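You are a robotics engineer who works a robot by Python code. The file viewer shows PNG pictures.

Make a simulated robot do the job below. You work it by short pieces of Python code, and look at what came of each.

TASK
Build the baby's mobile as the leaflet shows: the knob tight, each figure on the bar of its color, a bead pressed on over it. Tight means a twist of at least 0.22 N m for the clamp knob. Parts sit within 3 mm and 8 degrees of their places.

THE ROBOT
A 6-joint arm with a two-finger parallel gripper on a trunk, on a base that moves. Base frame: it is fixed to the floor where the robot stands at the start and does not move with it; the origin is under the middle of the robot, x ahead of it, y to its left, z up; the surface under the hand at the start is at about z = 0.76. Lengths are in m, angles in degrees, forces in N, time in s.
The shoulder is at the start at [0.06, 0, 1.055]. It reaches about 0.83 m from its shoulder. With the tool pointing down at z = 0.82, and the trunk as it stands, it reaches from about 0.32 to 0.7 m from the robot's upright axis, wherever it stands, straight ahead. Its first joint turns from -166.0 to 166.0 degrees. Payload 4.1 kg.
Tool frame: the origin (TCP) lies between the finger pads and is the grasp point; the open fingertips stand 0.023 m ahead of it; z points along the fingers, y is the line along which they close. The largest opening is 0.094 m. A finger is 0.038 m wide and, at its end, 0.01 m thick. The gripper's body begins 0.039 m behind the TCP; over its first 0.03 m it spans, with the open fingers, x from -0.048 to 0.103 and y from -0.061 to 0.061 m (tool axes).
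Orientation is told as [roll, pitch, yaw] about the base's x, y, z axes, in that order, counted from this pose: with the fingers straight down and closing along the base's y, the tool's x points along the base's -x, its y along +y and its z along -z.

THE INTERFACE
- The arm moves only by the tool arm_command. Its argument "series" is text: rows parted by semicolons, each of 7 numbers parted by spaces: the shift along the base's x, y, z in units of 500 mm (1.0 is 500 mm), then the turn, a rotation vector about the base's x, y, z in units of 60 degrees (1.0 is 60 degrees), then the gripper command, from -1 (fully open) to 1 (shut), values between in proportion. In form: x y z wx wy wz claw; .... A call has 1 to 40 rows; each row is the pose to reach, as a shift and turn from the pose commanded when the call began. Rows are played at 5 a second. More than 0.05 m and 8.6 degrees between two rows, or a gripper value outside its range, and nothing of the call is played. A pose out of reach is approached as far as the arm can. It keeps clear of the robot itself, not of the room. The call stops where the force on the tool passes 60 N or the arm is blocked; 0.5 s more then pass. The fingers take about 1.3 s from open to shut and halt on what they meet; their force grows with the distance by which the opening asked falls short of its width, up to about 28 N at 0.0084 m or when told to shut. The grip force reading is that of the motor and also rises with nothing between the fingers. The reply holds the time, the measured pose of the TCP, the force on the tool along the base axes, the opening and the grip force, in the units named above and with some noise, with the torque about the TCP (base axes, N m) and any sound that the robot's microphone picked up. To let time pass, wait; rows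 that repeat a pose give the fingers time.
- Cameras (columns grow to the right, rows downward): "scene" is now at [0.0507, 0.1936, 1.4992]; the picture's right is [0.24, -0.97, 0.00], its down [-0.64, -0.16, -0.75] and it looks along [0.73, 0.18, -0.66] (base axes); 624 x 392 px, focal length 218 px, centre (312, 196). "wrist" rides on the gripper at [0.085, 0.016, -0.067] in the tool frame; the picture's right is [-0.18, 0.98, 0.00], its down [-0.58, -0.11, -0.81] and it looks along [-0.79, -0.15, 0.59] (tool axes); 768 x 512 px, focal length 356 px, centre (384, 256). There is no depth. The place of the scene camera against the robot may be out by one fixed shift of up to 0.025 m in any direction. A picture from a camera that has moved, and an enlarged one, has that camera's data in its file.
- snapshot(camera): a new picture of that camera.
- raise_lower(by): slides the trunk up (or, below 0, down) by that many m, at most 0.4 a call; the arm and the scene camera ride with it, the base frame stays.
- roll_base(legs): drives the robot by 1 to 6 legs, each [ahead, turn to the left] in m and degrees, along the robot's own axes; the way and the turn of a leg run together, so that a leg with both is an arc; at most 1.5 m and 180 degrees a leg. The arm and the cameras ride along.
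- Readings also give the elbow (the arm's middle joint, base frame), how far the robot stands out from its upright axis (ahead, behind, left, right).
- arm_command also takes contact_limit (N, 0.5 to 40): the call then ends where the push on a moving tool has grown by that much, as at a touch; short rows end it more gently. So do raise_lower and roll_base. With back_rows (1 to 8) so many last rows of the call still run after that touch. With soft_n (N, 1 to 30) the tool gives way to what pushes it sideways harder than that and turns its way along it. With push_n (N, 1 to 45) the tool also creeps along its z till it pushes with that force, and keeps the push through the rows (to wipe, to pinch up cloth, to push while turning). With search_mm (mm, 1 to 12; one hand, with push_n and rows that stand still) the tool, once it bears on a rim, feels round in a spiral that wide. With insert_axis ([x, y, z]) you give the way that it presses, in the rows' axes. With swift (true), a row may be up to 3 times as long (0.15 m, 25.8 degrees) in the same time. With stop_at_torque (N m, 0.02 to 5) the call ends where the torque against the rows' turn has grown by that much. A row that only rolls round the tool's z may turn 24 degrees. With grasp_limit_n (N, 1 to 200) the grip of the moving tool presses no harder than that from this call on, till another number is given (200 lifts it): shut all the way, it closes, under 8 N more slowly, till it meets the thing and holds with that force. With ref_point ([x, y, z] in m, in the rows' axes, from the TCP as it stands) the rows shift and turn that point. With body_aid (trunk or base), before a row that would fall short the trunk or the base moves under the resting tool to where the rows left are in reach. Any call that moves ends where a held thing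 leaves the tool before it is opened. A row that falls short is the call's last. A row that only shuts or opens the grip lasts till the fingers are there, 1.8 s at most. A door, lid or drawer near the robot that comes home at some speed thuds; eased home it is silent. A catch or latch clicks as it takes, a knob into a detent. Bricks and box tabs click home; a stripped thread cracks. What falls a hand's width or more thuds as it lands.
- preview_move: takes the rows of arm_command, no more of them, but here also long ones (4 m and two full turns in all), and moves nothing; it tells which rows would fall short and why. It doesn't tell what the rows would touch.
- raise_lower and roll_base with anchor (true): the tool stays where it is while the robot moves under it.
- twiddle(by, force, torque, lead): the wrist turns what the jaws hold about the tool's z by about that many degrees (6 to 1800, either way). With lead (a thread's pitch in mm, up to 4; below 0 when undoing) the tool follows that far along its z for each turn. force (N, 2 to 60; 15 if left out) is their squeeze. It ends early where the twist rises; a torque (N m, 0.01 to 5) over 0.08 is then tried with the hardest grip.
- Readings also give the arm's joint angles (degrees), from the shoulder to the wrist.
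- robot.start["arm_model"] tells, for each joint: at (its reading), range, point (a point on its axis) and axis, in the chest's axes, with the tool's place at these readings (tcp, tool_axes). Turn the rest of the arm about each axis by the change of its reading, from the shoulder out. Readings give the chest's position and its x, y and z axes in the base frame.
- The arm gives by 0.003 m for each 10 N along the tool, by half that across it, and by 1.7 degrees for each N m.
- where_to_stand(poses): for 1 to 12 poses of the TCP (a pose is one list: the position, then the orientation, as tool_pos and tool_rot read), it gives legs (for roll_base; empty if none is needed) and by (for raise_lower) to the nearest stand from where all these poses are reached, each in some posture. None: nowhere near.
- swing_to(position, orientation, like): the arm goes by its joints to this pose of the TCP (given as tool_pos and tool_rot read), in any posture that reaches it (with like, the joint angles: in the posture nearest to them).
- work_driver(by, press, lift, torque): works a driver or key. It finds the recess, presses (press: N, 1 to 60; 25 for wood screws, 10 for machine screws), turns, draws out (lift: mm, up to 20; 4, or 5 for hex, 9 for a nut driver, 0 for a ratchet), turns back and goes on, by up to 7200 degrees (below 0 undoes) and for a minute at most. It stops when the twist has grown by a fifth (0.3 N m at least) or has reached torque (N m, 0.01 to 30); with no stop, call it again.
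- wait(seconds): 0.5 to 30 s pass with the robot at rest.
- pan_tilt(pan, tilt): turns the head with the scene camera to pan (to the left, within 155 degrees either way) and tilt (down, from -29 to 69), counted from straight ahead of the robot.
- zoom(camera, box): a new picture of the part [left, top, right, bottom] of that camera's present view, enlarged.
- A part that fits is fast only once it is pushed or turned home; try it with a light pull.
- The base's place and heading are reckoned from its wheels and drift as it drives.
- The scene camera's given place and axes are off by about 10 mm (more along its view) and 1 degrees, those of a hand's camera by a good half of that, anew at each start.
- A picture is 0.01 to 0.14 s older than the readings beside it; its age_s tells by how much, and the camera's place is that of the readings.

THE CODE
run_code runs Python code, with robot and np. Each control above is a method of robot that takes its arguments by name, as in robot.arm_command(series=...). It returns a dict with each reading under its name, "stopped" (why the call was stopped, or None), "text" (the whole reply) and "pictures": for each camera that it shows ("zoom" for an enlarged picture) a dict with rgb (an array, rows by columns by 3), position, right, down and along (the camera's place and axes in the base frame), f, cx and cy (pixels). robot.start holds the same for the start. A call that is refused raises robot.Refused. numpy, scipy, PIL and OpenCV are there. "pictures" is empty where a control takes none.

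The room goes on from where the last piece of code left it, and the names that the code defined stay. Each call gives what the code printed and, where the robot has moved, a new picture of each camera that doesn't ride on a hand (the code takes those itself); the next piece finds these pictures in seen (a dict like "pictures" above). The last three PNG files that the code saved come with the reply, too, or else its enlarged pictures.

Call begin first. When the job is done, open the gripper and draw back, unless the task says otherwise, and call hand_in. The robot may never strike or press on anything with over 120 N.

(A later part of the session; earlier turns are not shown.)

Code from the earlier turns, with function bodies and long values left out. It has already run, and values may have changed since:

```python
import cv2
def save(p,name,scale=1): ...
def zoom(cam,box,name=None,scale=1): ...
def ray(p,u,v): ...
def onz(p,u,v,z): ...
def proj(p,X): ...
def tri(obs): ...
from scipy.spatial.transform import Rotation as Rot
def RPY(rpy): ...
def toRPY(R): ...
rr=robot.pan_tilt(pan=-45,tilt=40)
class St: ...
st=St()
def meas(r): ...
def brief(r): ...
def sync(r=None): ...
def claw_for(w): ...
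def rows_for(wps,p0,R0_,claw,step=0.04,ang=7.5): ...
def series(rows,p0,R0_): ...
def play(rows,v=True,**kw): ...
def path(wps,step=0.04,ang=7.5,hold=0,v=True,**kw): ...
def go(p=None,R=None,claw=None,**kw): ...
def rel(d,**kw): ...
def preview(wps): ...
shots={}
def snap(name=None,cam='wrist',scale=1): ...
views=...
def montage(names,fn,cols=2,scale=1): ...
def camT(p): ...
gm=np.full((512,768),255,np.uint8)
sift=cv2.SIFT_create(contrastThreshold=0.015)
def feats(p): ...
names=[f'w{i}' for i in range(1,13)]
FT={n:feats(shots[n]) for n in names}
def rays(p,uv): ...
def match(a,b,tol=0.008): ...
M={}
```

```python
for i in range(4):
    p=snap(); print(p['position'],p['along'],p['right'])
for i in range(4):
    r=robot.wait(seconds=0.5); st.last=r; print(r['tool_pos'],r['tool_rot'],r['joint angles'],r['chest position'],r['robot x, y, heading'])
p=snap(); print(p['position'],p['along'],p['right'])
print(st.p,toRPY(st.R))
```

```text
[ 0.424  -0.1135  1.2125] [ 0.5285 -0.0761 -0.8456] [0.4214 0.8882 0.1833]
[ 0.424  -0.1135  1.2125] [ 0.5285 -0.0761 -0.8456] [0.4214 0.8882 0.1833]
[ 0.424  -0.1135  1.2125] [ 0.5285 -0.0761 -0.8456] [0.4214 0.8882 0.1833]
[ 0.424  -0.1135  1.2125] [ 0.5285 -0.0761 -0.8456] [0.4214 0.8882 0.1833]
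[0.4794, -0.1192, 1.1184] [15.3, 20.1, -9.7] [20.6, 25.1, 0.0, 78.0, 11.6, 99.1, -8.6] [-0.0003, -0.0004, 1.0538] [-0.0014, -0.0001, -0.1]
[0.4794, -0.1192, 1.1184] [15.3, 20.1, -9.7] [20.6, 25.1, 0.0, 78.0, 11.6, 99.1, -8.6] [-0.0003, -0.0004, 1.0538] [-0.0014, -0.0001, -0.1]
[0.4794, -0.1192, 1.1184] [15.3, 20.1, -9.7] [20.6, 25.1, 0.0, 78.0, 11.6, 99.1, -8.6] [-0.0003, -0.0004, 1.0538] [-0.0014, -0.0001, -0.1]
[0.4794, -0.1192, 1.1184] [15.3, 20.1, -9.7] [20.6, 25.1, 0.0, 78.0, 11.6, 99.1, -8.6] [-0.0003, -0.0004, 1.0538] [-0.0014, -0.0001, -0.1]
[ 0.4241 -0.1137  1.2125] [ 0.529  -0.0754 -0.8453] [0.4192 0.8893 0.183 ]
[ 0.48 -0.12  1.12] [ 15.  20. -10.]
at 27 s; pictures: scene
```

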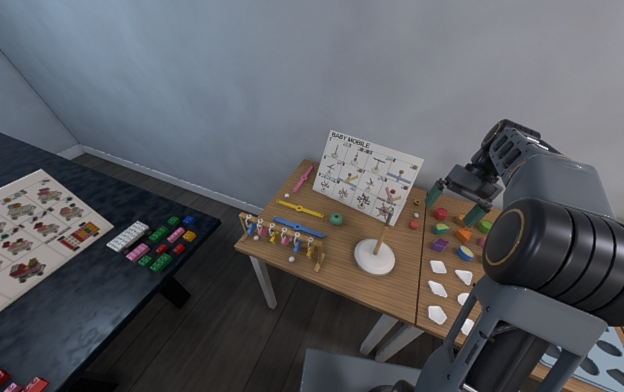

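```python
Rc,c=camT(p); tp,tR=meas(st.last)
Rtc=tR.T@Rc; ttc=tR.T@(c-tp); U,_,Vt=np.linalg.svd(Rtc); Rtc=U@Vt
print(ttc,Rtc.T)
from scipy.sparse import lil_matrix
def tracks(M,FT):
    par={}
    def find(x):
        while par.setdefault(x,x)!=x: x=par[x]
        return x
    for (a,b),m in M.items():
        for i,j,X in m: par[find((a,tuple(np.round(FT[a][0][i],1))))]=find((b,tuple(np.round(FT[b][0][j],1))))
    T={}
    for k in list(par): T.setdefault(find(k),[]).append(k)
    return [t for t in T.values() if len(set(n for n,_ in t))==len(t)]
def BA(names,T,sp=0.0007,sr=0.15,fitk=True,x0=None):
    idx={n:i for i,n in enumerate(names)}
    X0=np.array([tri([(shots[n],*uv) for n,uv in t])[0] for t in T])
    ci=np.array([idx[n] for t in T for n,uv in t]); pi=np.array([k for k,t in enumerate(T) for _ in t]); UV=np.array([uv for t in T for n,uv in t])
    Rs=np.array([camT(shots[n])[0] for n in names]); cs=np.array([camT(shots[n])[1] for n in names]); N=len(names)
    def res(x):
        he=x[:8]; d=x[8:8+6*N].reshape(N,6); X=x[8+6*N:].reshape(-1,3)
        Rh=Rot.from_rotvec(he[:3]).as_matrix()
        Rr=Rot.from_rotvec(d[:,:3]).as_matrix()@Rs@Rh; cc=cs+Rs@he[3:6]+d[:,3:]
        q=np.einsum('nji,nj->ni',Rr[ci],X[pi]-cc[ci]); xy=q[:,:2]/q[:,2:]
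        xy=xy*(1+he[7]*(xy**2).sum(1))[:,None]
        e=xy*355.6*(1+he[6])+[384,256]-UV
        return np.r_[e.ravel()/0.4,(d[:,:3]/np.radians(sr)).ravel(),(d[:,3:]/sp).ravel(),he[6:8]*(1 if fitk else 1e5)]
    n=8+6*N+3*len(T); m=2*len(ci)+6*N+2
    Sp=lil_matrix((m,n),dtype=int)
    for k in range(len(ci)):
        Sp[2*k:2*k+2,:8]=1;Sp[2*k:2*k+2,8+6*ci[k]:14+6*ci[k]]=1;Sp[2*k:2*k+2,8+6*N+3*pi[k]:11+6*N+3*pi[k]]=1
    o=2*len(ci)
    for i in range(N):
        for j in range(3): Sp[o+3*i+j,8+6*i+j]=1; Sp[o+3*N+3*i+j,11+6*i+j]=1
    Sp[-2,6]=1;Sp[-1,7]=1
    x=np.r_[np.zeros(8+6*N),X0.ravel()]
    # Gauss-Newton with IRLS
    from scipy.optimize._numdiff import approx_derivative,group_columns
    from scipy.sparse import diags,identity
    from scipy.sparse.linalg import spsolve
    Sp=Sp.tocsr(); G=group_columns(Sp)
    for it in range(25):
        f=res(x); J=approx_derivative(res,x,method='2-point',abs_step=1e-7,sparsity=(Sp,G))
        e=np.linalg.norm(f[:o].reshape(-1,2),axis=1); s=max(1.5,20*0.7**it)
        w=np.r_[np.repeat(1/(1+(e/s)**2),2),np.ones(m-o)]
        H=(J.T@diags(w)@J); dx=spsolve((H+identity(n)*1e1).tocsc(),-J.T@(w*f)); x=x+dx
    e=np.linalg.norm(res(x)[:o].reshape(-1,2),axis=1)*0.4
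    return x[:8],x[8:8+6*N].reshape(N,6),x[8+6*N:].reshape(-1,3),e,pi
T=tracks(M,FT);print(len(T))
for fk in (True,False):
    he,dd,XX,e,pi=BA(names,T,fitk=fk)
    print(np.degrees(he[:3]),he[3:6]*1000,he[6:],np.median(e),(e<1).mean())
    print(np.c_[np.degrees(dd[:,:3]),dd[:,3:]*1000].round(2))
z=XX[:,2]; print(np.histogram(z,np.arange(0.745,0.78,0.002)))
```

```text
[ 0.0844  0.0145 -0.0679] [[-0.1844  0.9828 -0.0031]
 [-0.5819 -0.1117 -0.8056]
 [-0.7921 -0.1468  0.5925]]
1503
[-0.0238 -0.1438 -0.1202] [-2.0593  3.0915  2.6361] [-0.001  -0.0008] 0.1638450647174139 0.8423410809297116
[[-0.08 -0.04  0.03 -0.26 -0.84 -0.31]
 [-0.02  0.07 -0.06 -0.14  0.45 -0.25]
 [ 0.06 -0.05 -0.03  0.59 -0.17 -1.73]
 [ 0.05  0.05  0.02 -0.46 -0.17 -0.15]
 [ 0.11  0.13  0.04  0.89 -0.5   0.79]
 [-0.04  0.04 -0.08 -0.56  0.81  0.37]
 [ 0.12  0.07  0.05 -0.69 -0.56  1.11]
 [ 0.09 -0.04 -0.03  0.38  0.32  0.11]
 [ 0.02  0.11 -0.01 -0.29  0.2  -0.41]
 [ 0.02  0.12 -0.03  0.9   0.03  0.28]
 [-0.13 -0.13  0.04 -0.79  0.05 -0.33]
 [-0.09 -0.03  0.01  0.42  0.39  0.52]]
[ 0.0119 -0.1496 -0.1101] [-2.0632  3.1547  2.4512] [ 0. -0.] 0.1643181283824357 0.8420610473256791
[[-0.07 -0.04  0.06 -0.26 -0.9  -0.32]
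 [-0.03  0.08 -0.05 -0.13  0.43 -0.24]
 [ 0.05 -0.04 -0.05  0.57 -0.17 -1.63]
 [ 0.02  0.04  0.03 -0.45 -0.11 -0.12]
 [ 0.11  0.13  0.03  0.91 -0.5   0.76]
 [-0.05  0.05 -0.11 -0.56  0.78  0.35]
 [ 0.11  0.08  0.03 -0.69 -0.58  1.09]
 [ 0.08 -0.03 -0.04  0.4   0.32  0.1 ]
 [ 0.01  0.1   0.   -0.28  0.19 -0.35]
 [ 0.02  0.11 -0.01  0.88  0.06  0.29]
 [-0.1  -0.13  0.05 -0.78  0.08 -0.4 ]
 [-0.08 -0.04  0.02  0.4   0.39  0.46]]
(array([  7,   6,   6,  10,  20,  43,  90, 141,  76,  41,  29,  39,  40,
        32,  46,  22,  22]), array([0.745, 0.747, 0.749, 0.751, 0.753, 0.755, 0.757, 0.759, 0.761,
       0.763, 0.765, 0.767, 0.769, 0.771, 0.773, 0.775, 0.777, 0.779]))
at 27 s; pictures: none, as the robot has not moved
```

```python
HE=he.copy()
def corr(p):
    if 'raw' not in p: p['raw']=camT(p)
    Rc,c=p['raw']; R=Rc@Rot.from_rotvec(HE[:3]).as_matrix()
    p['position']=c+Rc@HE[3:6]; p['right'],p['down'],p['along']=R.T
    return p
for n in names: corr(shots[n])
TT=[]
def settle(t=0.5):
    st.last=robot.wait(seconds=t); return st.last
def snap(name=None,cam='wrist',scale=1,wait=0.5,sv=True):
    if wait: settle(wait)
    p=robot.snapshot(camera=cam)['pictures'][cam]
    p['tp'],p['tR']=meas(st.last); p['cp'],p['cR']=st.p.copy(),st.R.copy(); p['w']=st.last['width']
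    if cam=='wrist':
        Rc,c=camT(p); TT.append(np.r_[p['tR'].T@(c-p['tp']),np.degrees(Rot.from_matrix(Rtc.T@p['tR'].T@Rc).as_rotvec())])
        corr(p)
    if name:
        shots[name]=p
        if sv: save(p,name+'.png',scale)
    return p
go([0.42,-0.05,1.25],[0,0,0])
go([0.40,0.02,1.30],[-25,0,55])
r=robot.pan_tilt(pan=-25,tilt=25); st.last=r
s=snap('s1','scene'); u=proj(s,st.p); print(u)
z=zoom('scene',[int(u[0]-100),int(u[1]-95),int(u[0]+100),int(u[1]+30)],'a.png',2)
snap();print(TT)
```

```text
t=27.8 pos=[0.4211, -0.0486, 1.2467] rot=[0.1, 0.0, -0.2] F=[1.0, -0.5, -0.4] T=[0.0, -0.02, 0.02] w=0.0941 g=0.2 stop=None | joints allow a turn about the tool's z of: [180.0, -160.0]
t=30.0 pos=[0.3995, 0.0181, 1.3001] rot=[-24.6, 0.1, 55.0] F=[-0.2, -0.1, 0.8] T=[-0.01, 0.04, 0.02] w=0.0941 g=0.1 stop=None | joints allow a turn about the tool's z of: [210.0, -130.0]
[279.2674 228.6205]
[array([ 0.0837,  0.0154, -0.0674, -0.0774,  0.0966, -0.2531])]
at 32 s; pictures: scene, s1.png, a.png
```

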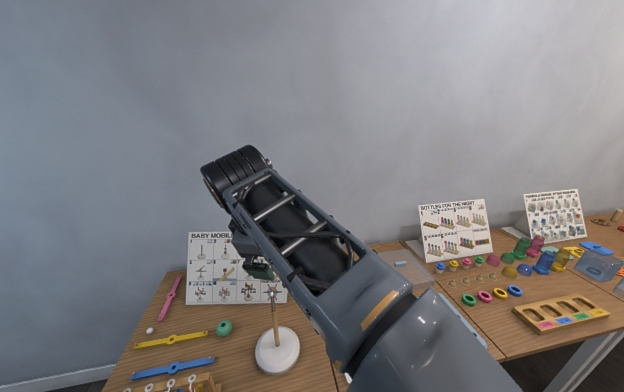

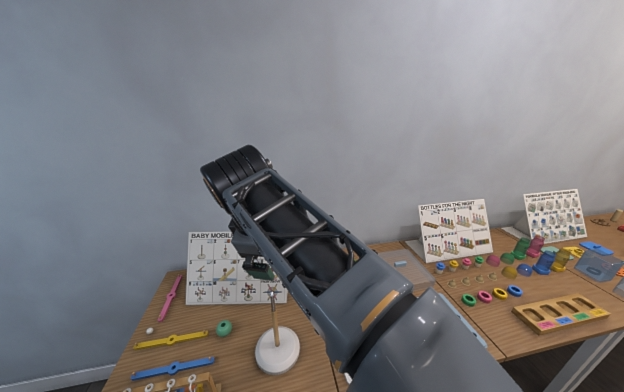

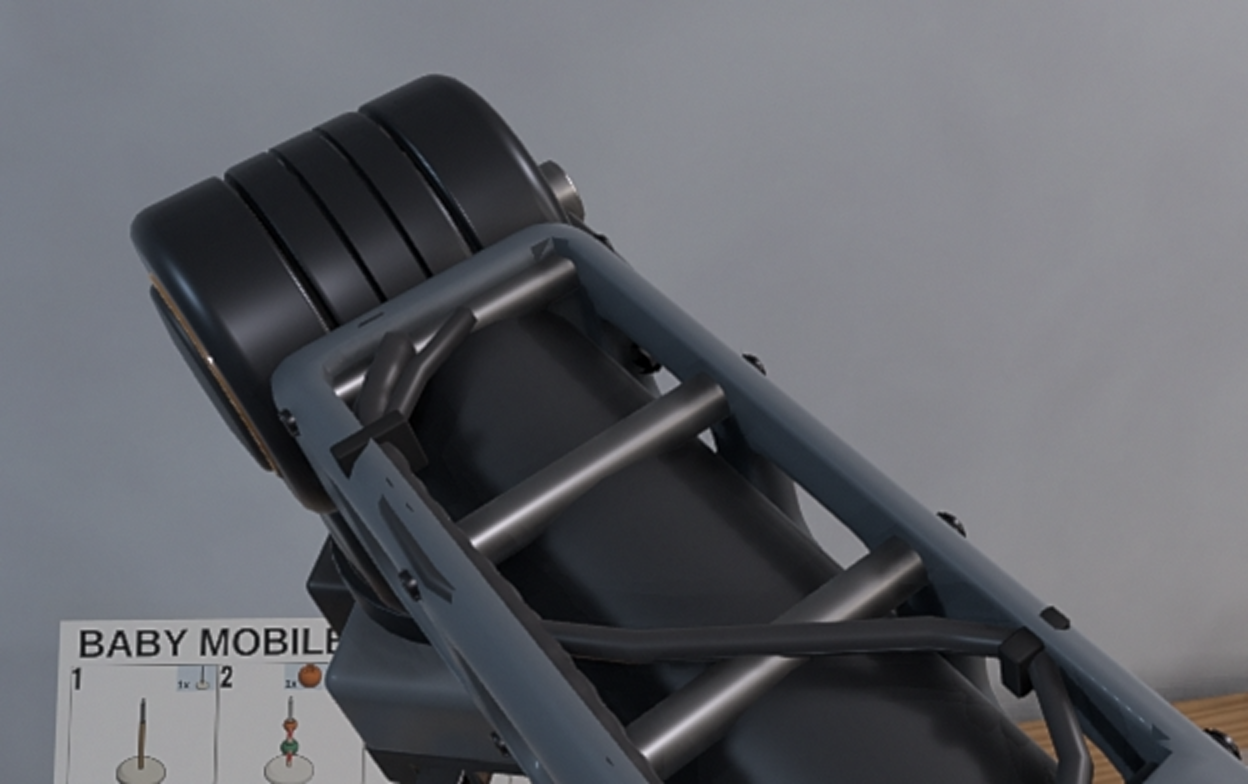

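```python
preview([([0.45,0.0,1.25],[0,0,0]),([0.45,0.0,1.25],[0,0,-90]),([0.45,0.18,1.3],[0,75,-100])])
path([([0.45,0.0,1.25],RPY([0,0,0])),([0.45,0.0,1.25],RPY([0,0,-90])),([0.45,0.18,1.3],RPY([0,75,-100]))])
r=robot.pan_tilt(pan=-5,tilt=25); st.last=r
s=snap('s1','scene'); u=proj(s,st.p); print(u,st.last['joint angles'])
z=zoom('scene',[int(u[0]-40),int(u[1]-70),int(u[0]+140),int(u[1]+43)],'a.png',2)
snap();print(TT)
```

```text
every row is in reach
t=39.2 pos=[0.4501, 0.1805, 1.2997] rot=[1.1, 74.9, -99.2] F=[0.3, 0.8, 0.5] T=[-0.01, -0.01, 0.03] w=0.0941 g=0.0 stop=None | joints allow a turn about the tool's z of: [90.0, -250.0]
[283.2574 220.8296] [-1.9, -2.5, 0.0, 102.2, 76.6, 75.8, 83.3]
[array([ 0.0837,  0.0154, -0.0674, -0.0774,  0.0966, -0.2531]), array([ 0.0852,  0.017 , -0.0674, -0.0981, -0.0736, -0.0729])]
at 41 s; pictures: scene, s1.png, a.png
```

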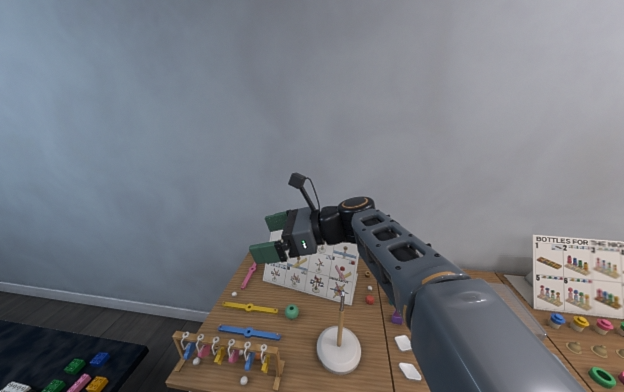

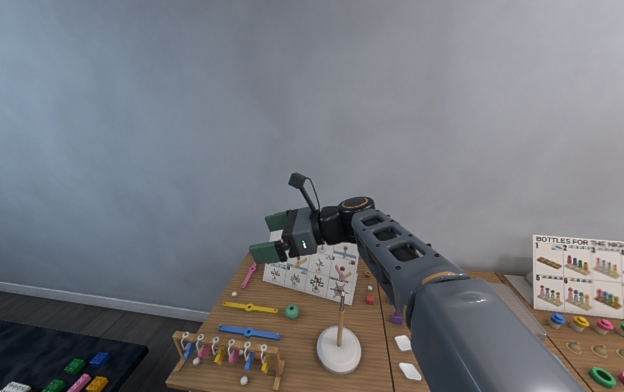

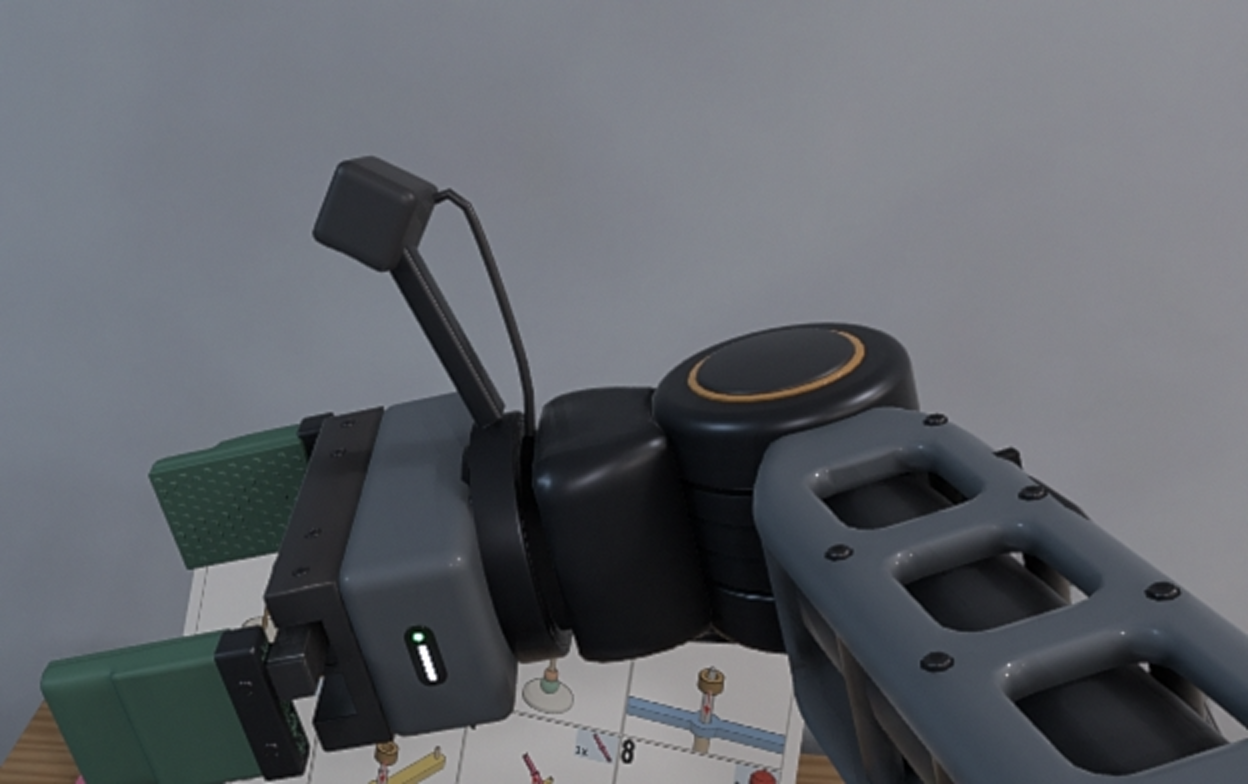

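```python
def Rxyz(z,x):
    z=np.array(z,float);z/=np.linalg.norm(z);x=np.array(x,float);x-=z*(x@z);x/=np.linalg.norm(x)
    return np.array([x,np.cross(z,x),z]).T
go([0.42,0.24,1.33],Rxyz([0,1,0],[0.42,0,0.9]),claw=1,hold=6)
s=snap('s1','scene'); u=proj(s,st.p); print(u,st.last['joint angles'])
z=zoom('scene',[int(u[0]-30),int(u[1]-70),int(u[0]+150),int(u[1]+43)])
im=cv2.resize(z['rgb'],None,fx=2,fy=2,interpolation=cv2.INTER_CUBIC).copy()
tp,tR=meas(st.last)
for a in np.arange(-0.06,0.121,0.02):
    for b in np.arange(-0.22,0.041,0.02):
        q=proj(z,tp+tR@[a,0,b])*2
        cv2.circle(im,(int(q[0]),int(q[1])),5 if abs(a)+abs(b)<1e-6 else 2,(255,255,0),-1)
save(im,'a.png')
snap('closed');print(TT[-1])
```

```text
t=43.5 pos=[0.4198, 0.2405, 1.3304] rot=[-89.9, 65.0, -180.0] F=[0.1, 0.4, 0.2] T=[0.01, -0.03, 0.0] w=0.0001 g=21.5 stop=None | mean force: [-0.26, 0.24, -0.2] / joints allow a turn about the tool's z of: [70.0, -270.0]
[248.7012 216.8725] [-10.1, -1.3, 0.0, 103.8, 92.2, 80.1, 102.3]
[ 0.0846  0.0171 -0.0663 -0.0259 -0.1067 -0.2888]
at 45 s; pictures: scene, s1.png, a.png, closed.png
```

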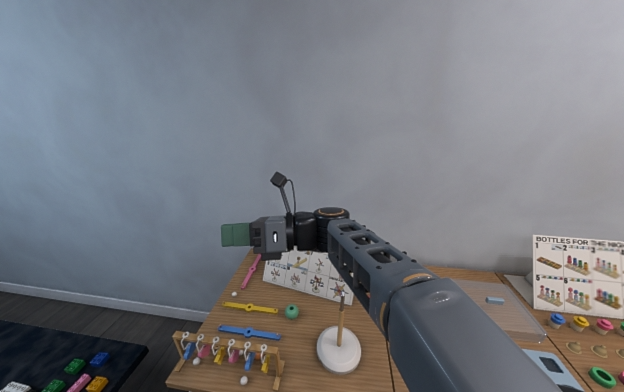

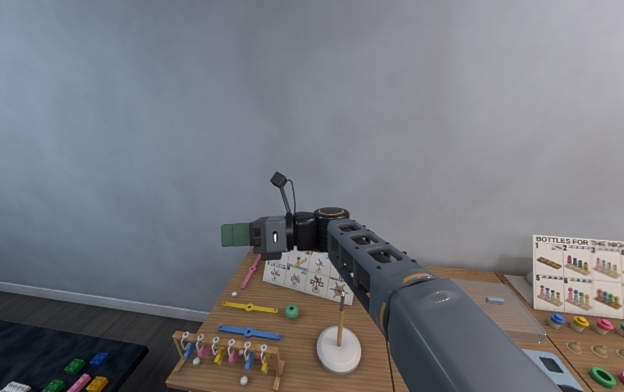

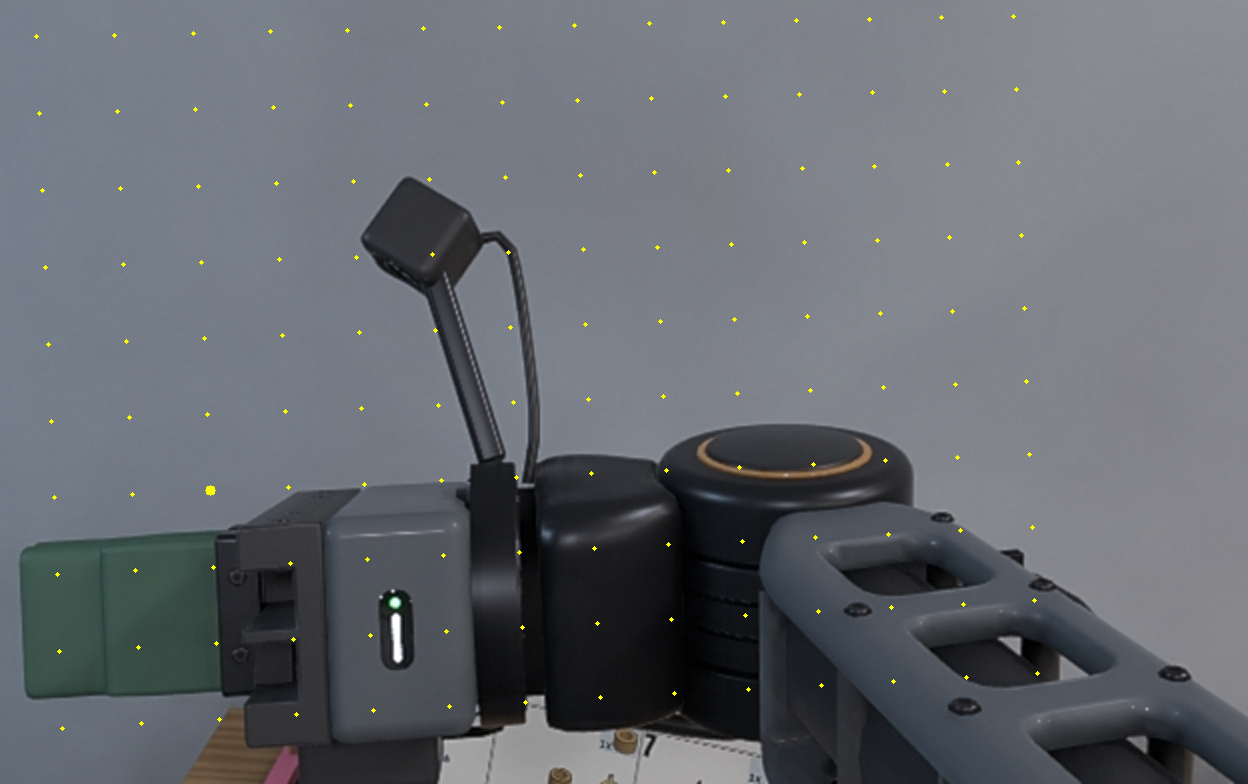

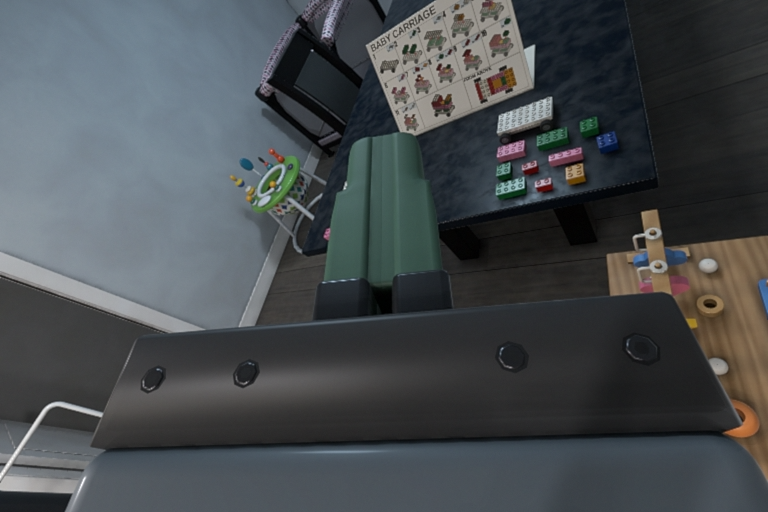

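```python
def applyd(names,dd):
    for n,d in zip(names,dd):
        p=corr(shots[n]); R=Rot.from_rotvec(d[:3]).as_matrix()@camT(p)[0]
        p['position']=p['position']+d[3:]; p['right'],p['down'],p['along']=R.T
applyd(names,dd)
def T3(**o):
    X,e=tri([(shots[k],*v) for k,v in o.items()]); return X,np.round(np.array(e)*1000,1)
P={}
for n,o in dict(
 orange_hole=dict(w5=(362,122),w9=(513,74)),
 green_hole=dict(w5=(193,151),w9=(492,232),w10=(532,284),w2=(354,190)),
 green=dict(w5=(202,147),w9=(490,228),w10=(528,278),w2=(355,181)),
 sp1=dict(w5=(438,231),w6=(376,137),w7=(393,139),w8=(403,141)),
 b1=dict(w6=(402,54),w7=(388,49),w8=(388,54),w9=(565,43)),
 b2=dict(w5=(458,272),w6=(358,183),w7=(393,191),w8=(408,191)),
 b3=dict(w4=(360,140),w5=(441,84)),b4=dict(w4=(526,185),w3=(454,103)),
 b5=dict(w6=(183,125),w9=(724,179),w2=(524,211)),b6=dict(w1=(346,206),w12=(379,295)),
 knob=dict(w1=(348,180),w12=(375,260),w11=(289,206)),
 blue=dict(w4=(390,271),w5=(352,201),w6=(333,31),w7=(318,59),w8=(321,73)),
 yellow=dict(w5=(311,265),w6=(227,47),w7=(237,114),w8=(252,136)),
 pink=dict(w6=(24,68),w7=(106,195),w2=(485,266),w3=(327,291)),
 posttop=dict(w1=(481,216),w10=(356,244),w11=(519,298),w2=(81,300)),
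 postbase=dict(w1=(449,56),w10=(394,184),w11=(471,170),w2=(190,110)),
 rackpin1=dict(w2=(385,83),w3=(152,81),w5=(354,37)),
 rackpin6=dict(w2=(694,103),w3=(477,196),w6=(404,253),w8=(470,238)),
 rackpin3=dict(w2=(512,91),w3=(308,135),w5=(434,168),w4=(378,211)),
 bluepinR=dict(w4=(300,263),w5=(284,115),w2=(379,124)),
 bluepinL=dict(w4=(485,288),w5=(404,275),w6=(316,147)),
 ).items():
    X,e=T3(**o);P[n]=X;print(n,X,e)
print('sp2',onz(shots['w1'],347,237,0.772))
path([([0.45,0.1,1.25],RPY([0,0,-90]),-1),([0.45,0.1,1.2],RPY([0,0,0]))])
st.last=robot.pan_tilt(pan=10,tilt=45)
```

```text
orange_hole [0.5369 0.2703 0.7942] [0.4 0.4]
green_hole [0.6722 0.1565 0.8016] [0.8 0.6 0.6 0.9]
green [0.6726 0.1565 0.783 ] [1.1 0.9 0.4 1. ]
sp1 [0.5776 0.4158 0.7673] [0.1 0.5 0.  0.4]
b1 [0.55   0.3336 0.7682] [1.  0.5 0.4 1.1]
b2 [0.6009 0.4739 0.7677] [0.2 0.5 1.3 1. ]
b3 [0.4632 0.3063 0.7696] [0.3 0.3]
b4 [0.5333 0.4696 0.7695] [1.1 1.1]
b5 [0.7928 0.4049 0.7702] [0.9 0.8 0.3]
b6 [ 0.7626 -0.1947  0.7713] [0.4 0.4]
knob [ 0.6986 -0.1726  0.7768] [0.2 1.1 0.9]
blue [0.6154 0.3149 0.772 ] [0.3 0.4 0.1 0.3 0.2]
yellow [0.7223 0.3289 0.7686] [0.7 0.3 0.5 0.1]
pink [0.9406 0.3487 0.7711] [1.2 1.3 1.1 2.1]
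posttop [ 0.5266 -0.0028  1.0369] [3.1 1.8 6.6 2.4]
postbase [ 0.5255 -0.0004  0.7909] [1.8 1.7 0.5 0.8]
rackpin1 [0.48   0.2364 0.8979] [0.4 0.5 0.6]
rackpin6 [0.5431 0.4784 0.8961] [0.5 0.6 0.3 0.1]
rackpin3 [0.5062 0.3332 0.8946] [0.9 0.7 1.4 0.3]
bluepinR [0.5904 0.2071 0.7764] [2.3 3.3 1.8]
bluepinL [0.6431 0.4219 0.7835] [0.2 0.6 0.4]
sp2 [ 0.8485 -0.2163  0.772 ]
t=50.1 pos=[0.4497, 0.1, 1.201] rot=[0.3, 0.1, -0.1] F=[-0.2, 0.3, 0.4] T=[0.0, 0.01, 0.01] w=0.0939 g=0.0 stop=None | joints allow a turn about the tool's z of: [150.0, -180.0]
at 51 s; pictures: scene
```

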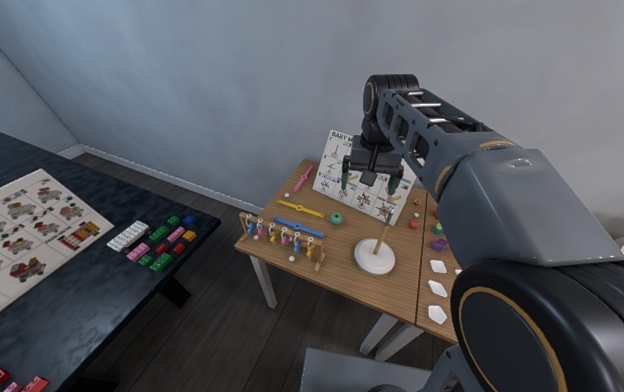

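```python
TT.clear()
post=np.array([0.526,-0.001,1.035])
views=[([0.50,0.0,1.085],[0,10,0]),([0.50,0.0,1.085],[0,10,60]),([0.52,-0.02,1.085],[0,10,110]),([0.50,0.0,1.085],[0,10,0]),([0.50,0.02,1.085],[0,10,-60]),([0.52,0.03,1.085],[0,10,-110]),([0.50,0.0,1.085],[0,10,0]),([0.51,0.0,1.10],[0,30,0]),([0.44,0.0,1.05],[0,0,0]),([0.44,0.0,0.98],[0,0,0]),([0.44,0.0,0.90],[0,10,0])]
pn=[]
for i,(p,o) in enumerate(views):
    go(p,o,v=False); s=snap(f'p{i}',sv=False,wait=1.0); pn.append(f'p{i}')
    u=proj(s,post-[0,0,0.02]) 
    if i>=9: u=proj(s,post-[0,0,0.09 if i==9 else 0.24])
    u=np.clip(u,[96,64],[768-96,512-64])
    z=corr(zoom('wrist',[int(u[0])-96,int(u[1])-64,int(u[0])+96,int(u[1])+64])); shots[f'pz{i}']=z
    print(i,TT[-1]*[1e3,1e3,1e3,1,1,1],(s['tp']-s['cp'])*1e3,st.last['tool_rot'])
go([0.44,0,1.1],[0,0,0])
montage(['p0','p1','p4','p8','p9','p10'],'m1.png');montage(['pz0','pz1','pz2','pz4','pz5','pz7'],'m2.png');montage(['pz8','pz9','pz10'],'m3.png')
print({k:v for k,v in z.items() if k!='rgb'},z['rgb'].shape)
```

```text
0 [ 84.7303  14.8845 -66.5991  -0.0832  -0.0768  -0.0223] [ 0.5 -0.6  2. ] [0.2, 9.8, 0.2]
1 [ 84.6278  16.7041 -68.1263  -0.0137  -0.1793  -0.2027] [ 0.   0.2 -0.4] [0.4, 10.0, 60.0]
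2 [ 84.2522  15.8771 -66.1436  -0.0246  -0.1436  -0.1606] [ 0.8  0.2 -0.4] [0.3, 9.8, 110.2]
3 [ 84.1509  16.3556 -66.29    -0.0201  -0.034   -0.2692] [-0.8  0.2  0.4] [0.2, 10.2, 0.1]
4 [ 85.5012  15.5817 -67.3229   0.0073  -0.0736  -0.0397] [0.5 0.7 0.3] [0.3, 9.9, -59.7]
5 [ 85.0819  15.5498 -65.7186  -0.1653  -0.0929  -0.1396] [ 0.5 -0.8  0.3] [0.3, 10.1, -110.1]
6 [ 83.5945  17.9419 -67.9081  -0.1024  -0.2049  -0.2399] [ 1.  -0.2 -1.4] [0.1, 9.9, 0.1]
7 [ 84.4662  16.1232 -67.6231  -0.0857  -0.0341  -0.1896] [-0.3 -0.1 -1.6] [0.3, 29.9, 0.1]
8 [ 84.09    15.3629 -66.6266  -0.1948  -0.0245  -0.1677] [-1.7 -1.6 -0.4] [0.1, 0.1, 0.1]
9 [ 83.7886  16.9638 -67.4244  -0.2455  -0.0204  -0.1323] [-4.3 -2.3 -0.5] [0.1, 0.1, 0.1]
10 [ 85.1211  17.4687 -66.7023  -0.0838  -0.1986   0.0094] [ 0.7  1.6 -0.1] [0.1, 10.0, 0.2]
t=83.4 pos=[0.4394, -0.0003, 1.0988] rot=[0.2, 0.2, 0.1] F=[0.3, -0.2, 0.8] T=[-0.01, -0.01, 0.01] w=0.0939 g=0.1 stop=None | joints allow a turn about the tool's z of: [170.0, -170.0]
{'position': array([0.3719, 0.016 , 0.9809]), 'right': array([ 0.1819,  0.9828, -0.0329]), 'down': array([ 0.7127, -0.1087,  0.6929]), 'along': array([ 0.6775, -0.1494, -0.7203]), 'f': 1422.5, 'cx': 284.0, 'cy': 360.0, 'age_s': 0.021, 'raw': (array([[ 0.1815,  0.7122,  0.6781],
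       [ 0.983 , -0.1106, -0.1469],
       [-0.0297,  0.6931, -0.7202]]), array([0.3684, 0.0187, 0.9804]))} (512, 768, 3)
at 83 s; pictures: scene, m1.png, m2.png, m3.png
```

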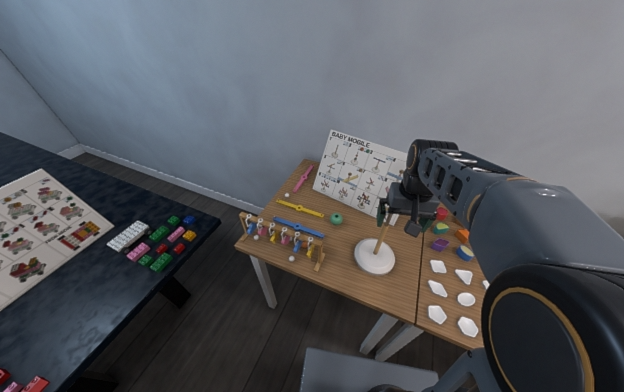

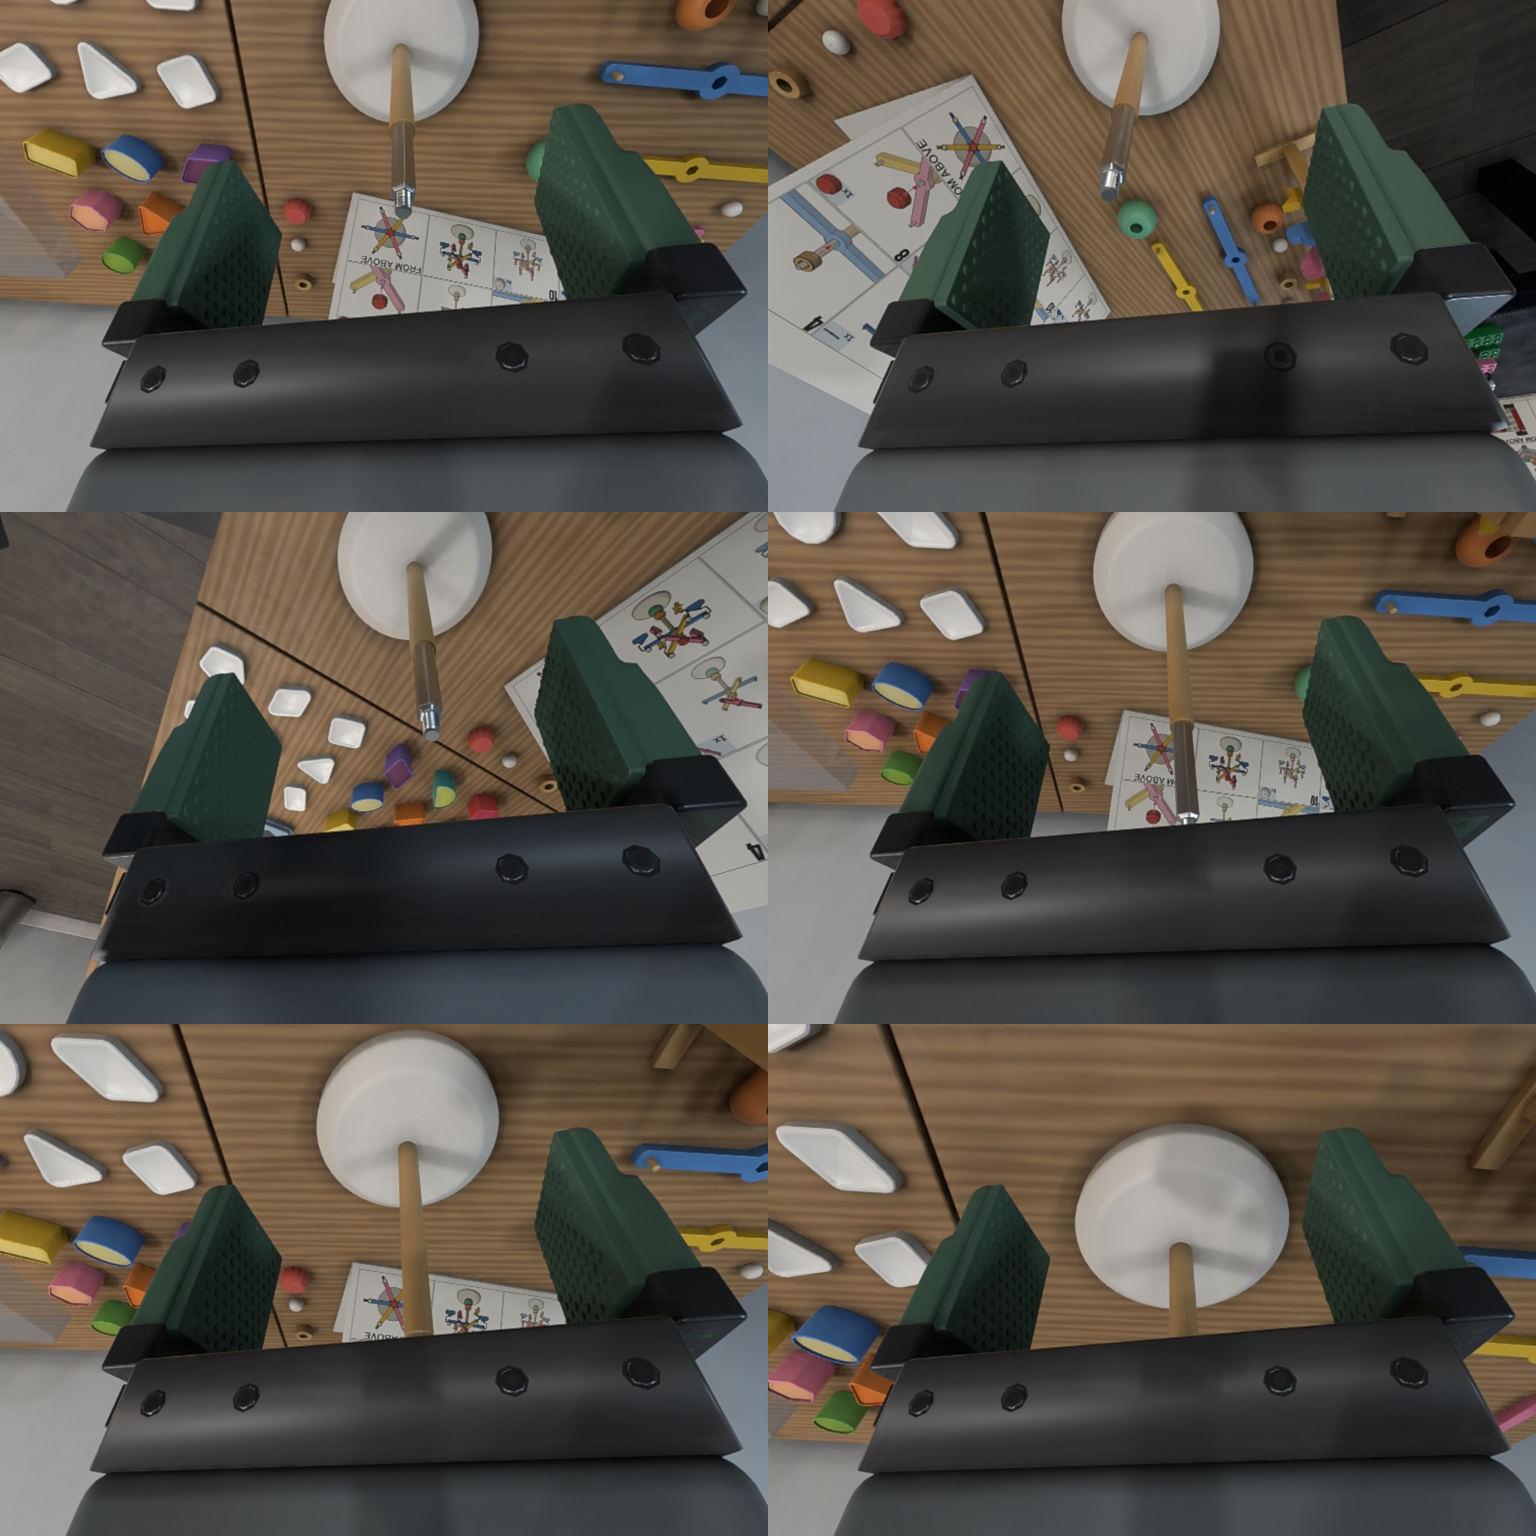

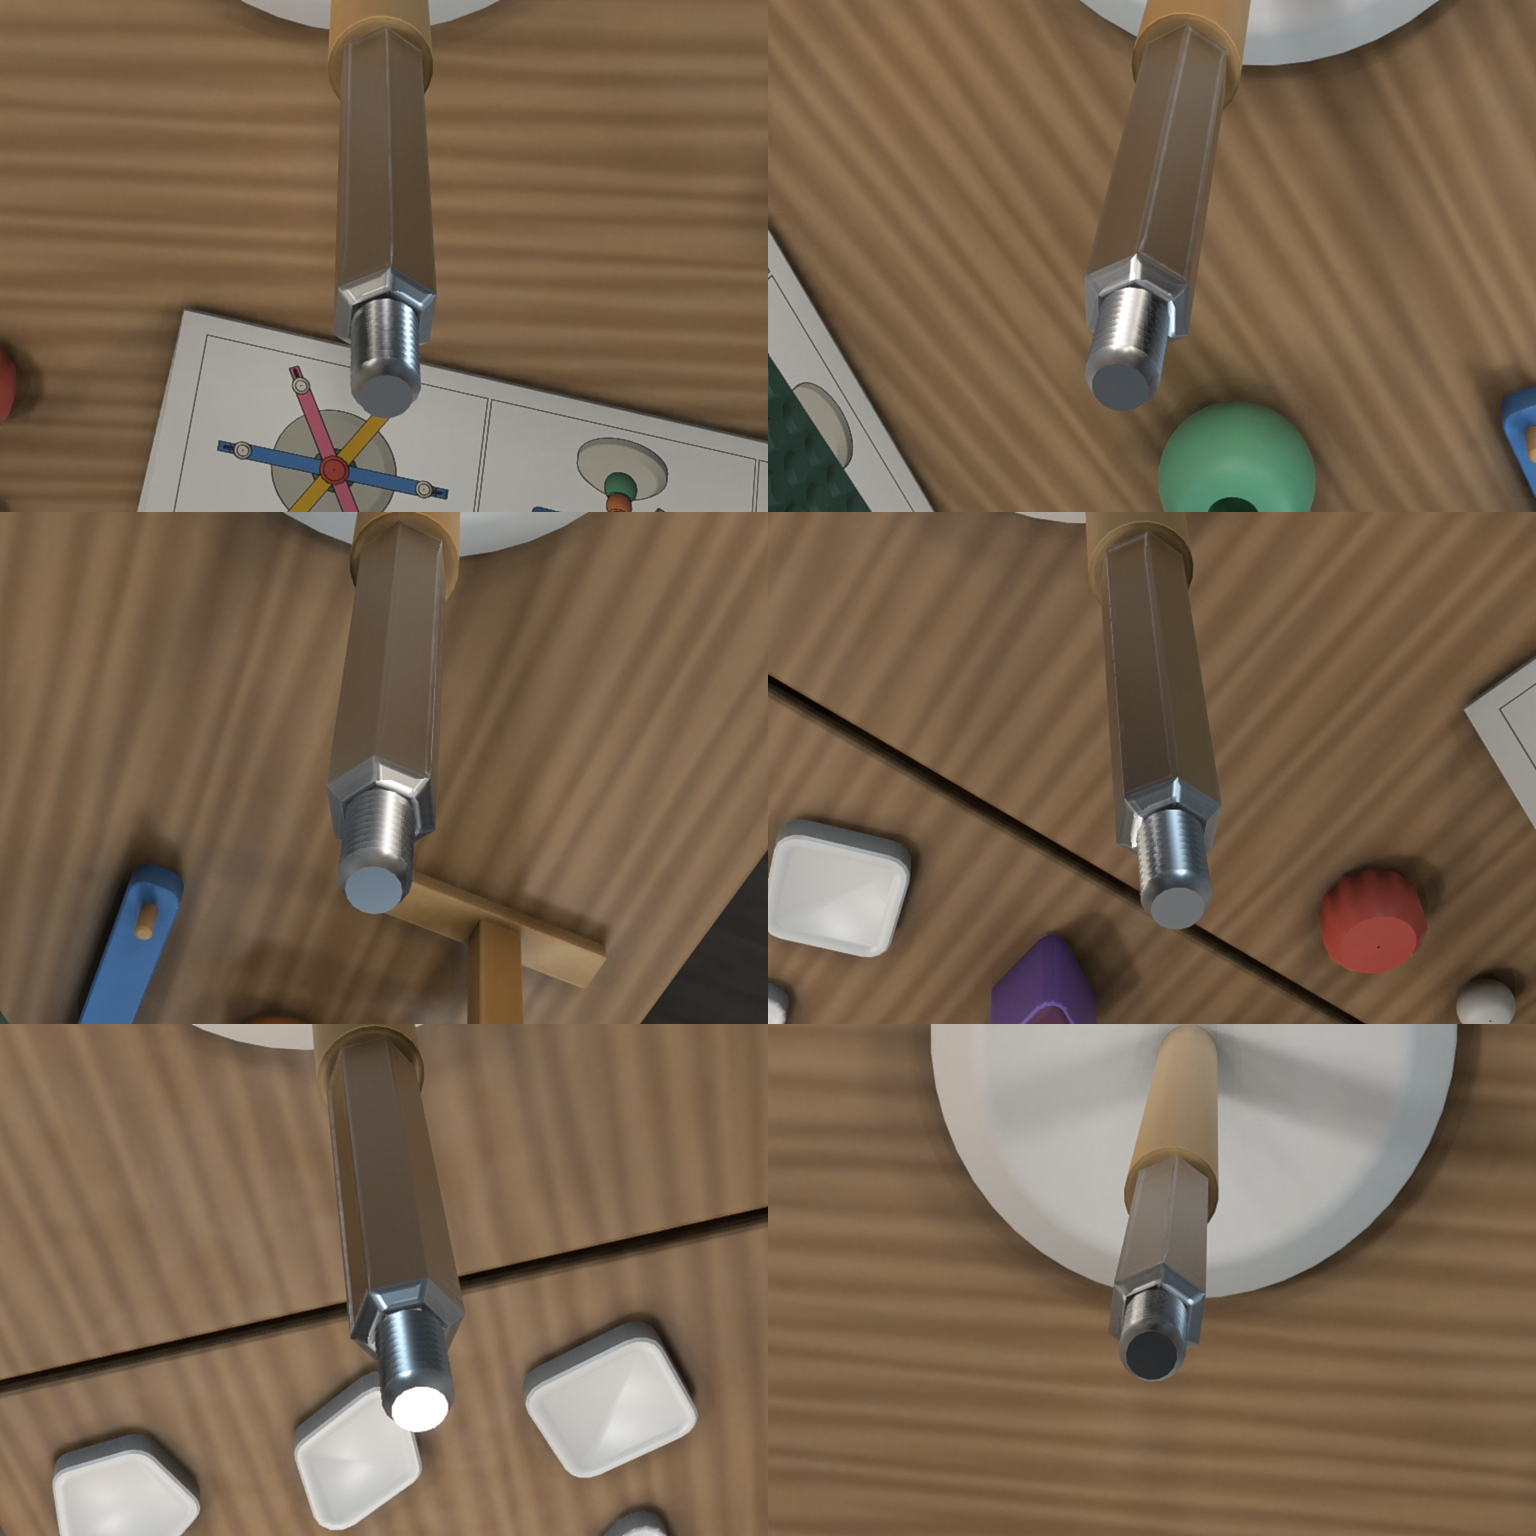

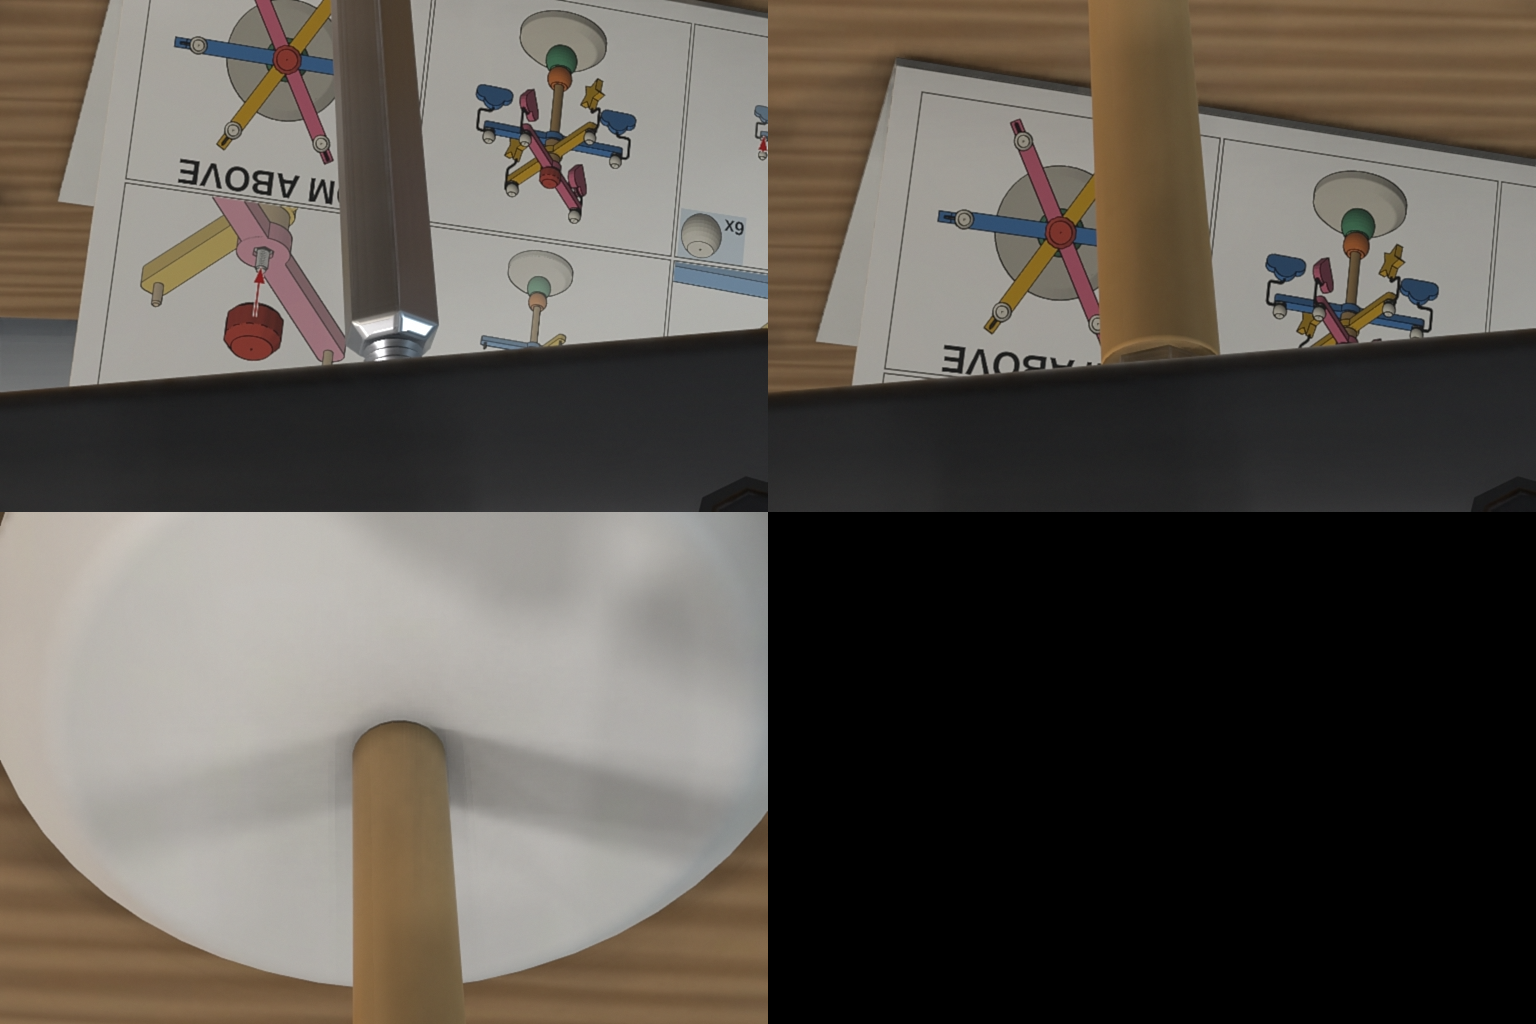

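```python
top=dict(pz0=(385,396),pz1=(352,385),pz2=(373,377),pz4=(409,396),pz5=(419,385),pz7=(383,331))
print(T3(**top))
def setraw(p):
    Rc,c=p['raw']; p['position']=c.copy(); p['right'],p['down'],p['along']=Rc.T.copy()
for n in pn: FT[n]=feats(shots[n])
M2={}
for i,a in enumerate(pn):
    for b in pn[i+1:]:
        m=match(a,b,0.002)
        if len(m)>3: M2[a,b]=m
T2=tracks(M2,FT)
# add the post tip as tracks (several copies for weight)
def unzoom(z,u,v): return (384+(u-z['cx'])/z['f']*355.6,256+(v-z['cy'])/z['f']*355.6)
T2+= [[('p'+k[2:],unzoom(shots[k],*v)) for k,v in top.items()]]*20
for n in pn: setraw(shots[n])
for sp,sr in((0.0007,0.15),(0.0001,0.02)):
    he2,dd2,XX,e,pi=BA(pn,T2,fitk=False,sp=sp,sr=sr)
    print(len(T2),np.degrees(he2[:3]),he2[3:6]*1000,he2[6:],np.median(e),(e<1).mean(),XX[-1])
    print(np.c_[np.degrees(dd2[:,:3]),dd2[:,3:]*1000].round(2))
for n in pn: corr(shots[n])
print(np.array(TT).mean(0))
```

```text
(array([ 0.5272, -0.0015,  1.041 ]), array([0.3, 0.1, 0.8, 0.3, 0.3, 0.7]))
1787 [ 0.081  -0.1785 -0.1382] [-2.3419  3.2099  3.6821] [-0.  0.] 0.18550618873152705 0.9055374592833876 [ 0.5272 -0.0014  1.0412]
[[ 0.04  0.    0.03 -0.32  0.52  0.34]
 [ 0.13  0.07 -0.05  0.53  0.34 -0.7 ]
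 [-0.   -0.05 -0.04  0.27  0.44  0.3 ]
 [ 0.07 -0.03 -0.01  0.03  0.19  0.83]
 [-0.03  0.02  0.02  0.59  0.27 -0.36]
 [ 0.08 -0.   -0.05  0.09 -0.75 -0.27]
 [ 0.06 -0.03  0.01 -1.03 -0.41  0.36]
 [-0.02 -0.04  0.01 -0.15 -0.09  0.04]
 [ 0.02  0.03  0.   -0.41  0.2  -0.32]
 [-0.03  0.07 -0.02  0.17  0.49 -0.43]
 [-0.16  0.    0.09  0.22 -1.19  0.2 ]]
1787 [ 0.0341 -0.2685 -0.0468] [-2.1458  2.8865  3.4844] [0. 0.] 0.1988496822494147 0.9001724468288944 [ 0.5271 -0.0016  1.0409]
[[ 0.02  0.    0.04 -0.18  0.3   0.05]
 [ 0.06  0.05  0.    0.11  0.14 -0.21]
 [ 0.01 -0.04 -0.01  0.15  0.2   0.26]
 [ 0.03 -0.03 -0.    0.2   0.16  0.48]
 [-0.04 -0.01  0.02  0.3   0.08 -0.32]
 [ 0.02 -0.   -0.01  0.01 -0.25  0.14]
 [ 0.01 -0.   -0.   -0.61 -0.2   0.07]
 [-0.   -0.01  0.01 -0.06 -0.25 -0.09]
 [ 0.01  0.07 -0.01 -0.11  0.09 -0.2 ]
 [ 0.02  0.05 -0.03  0.06  0.09 -0.29]
 [-0.08 -0.03 -0.    0.13 -0.35  0.12]]
[ 0.0845  0.0163 -0.067  -0.092  -0.0984 -0.1413]
at 83 s; pictures: none, as the robot has not moved
```

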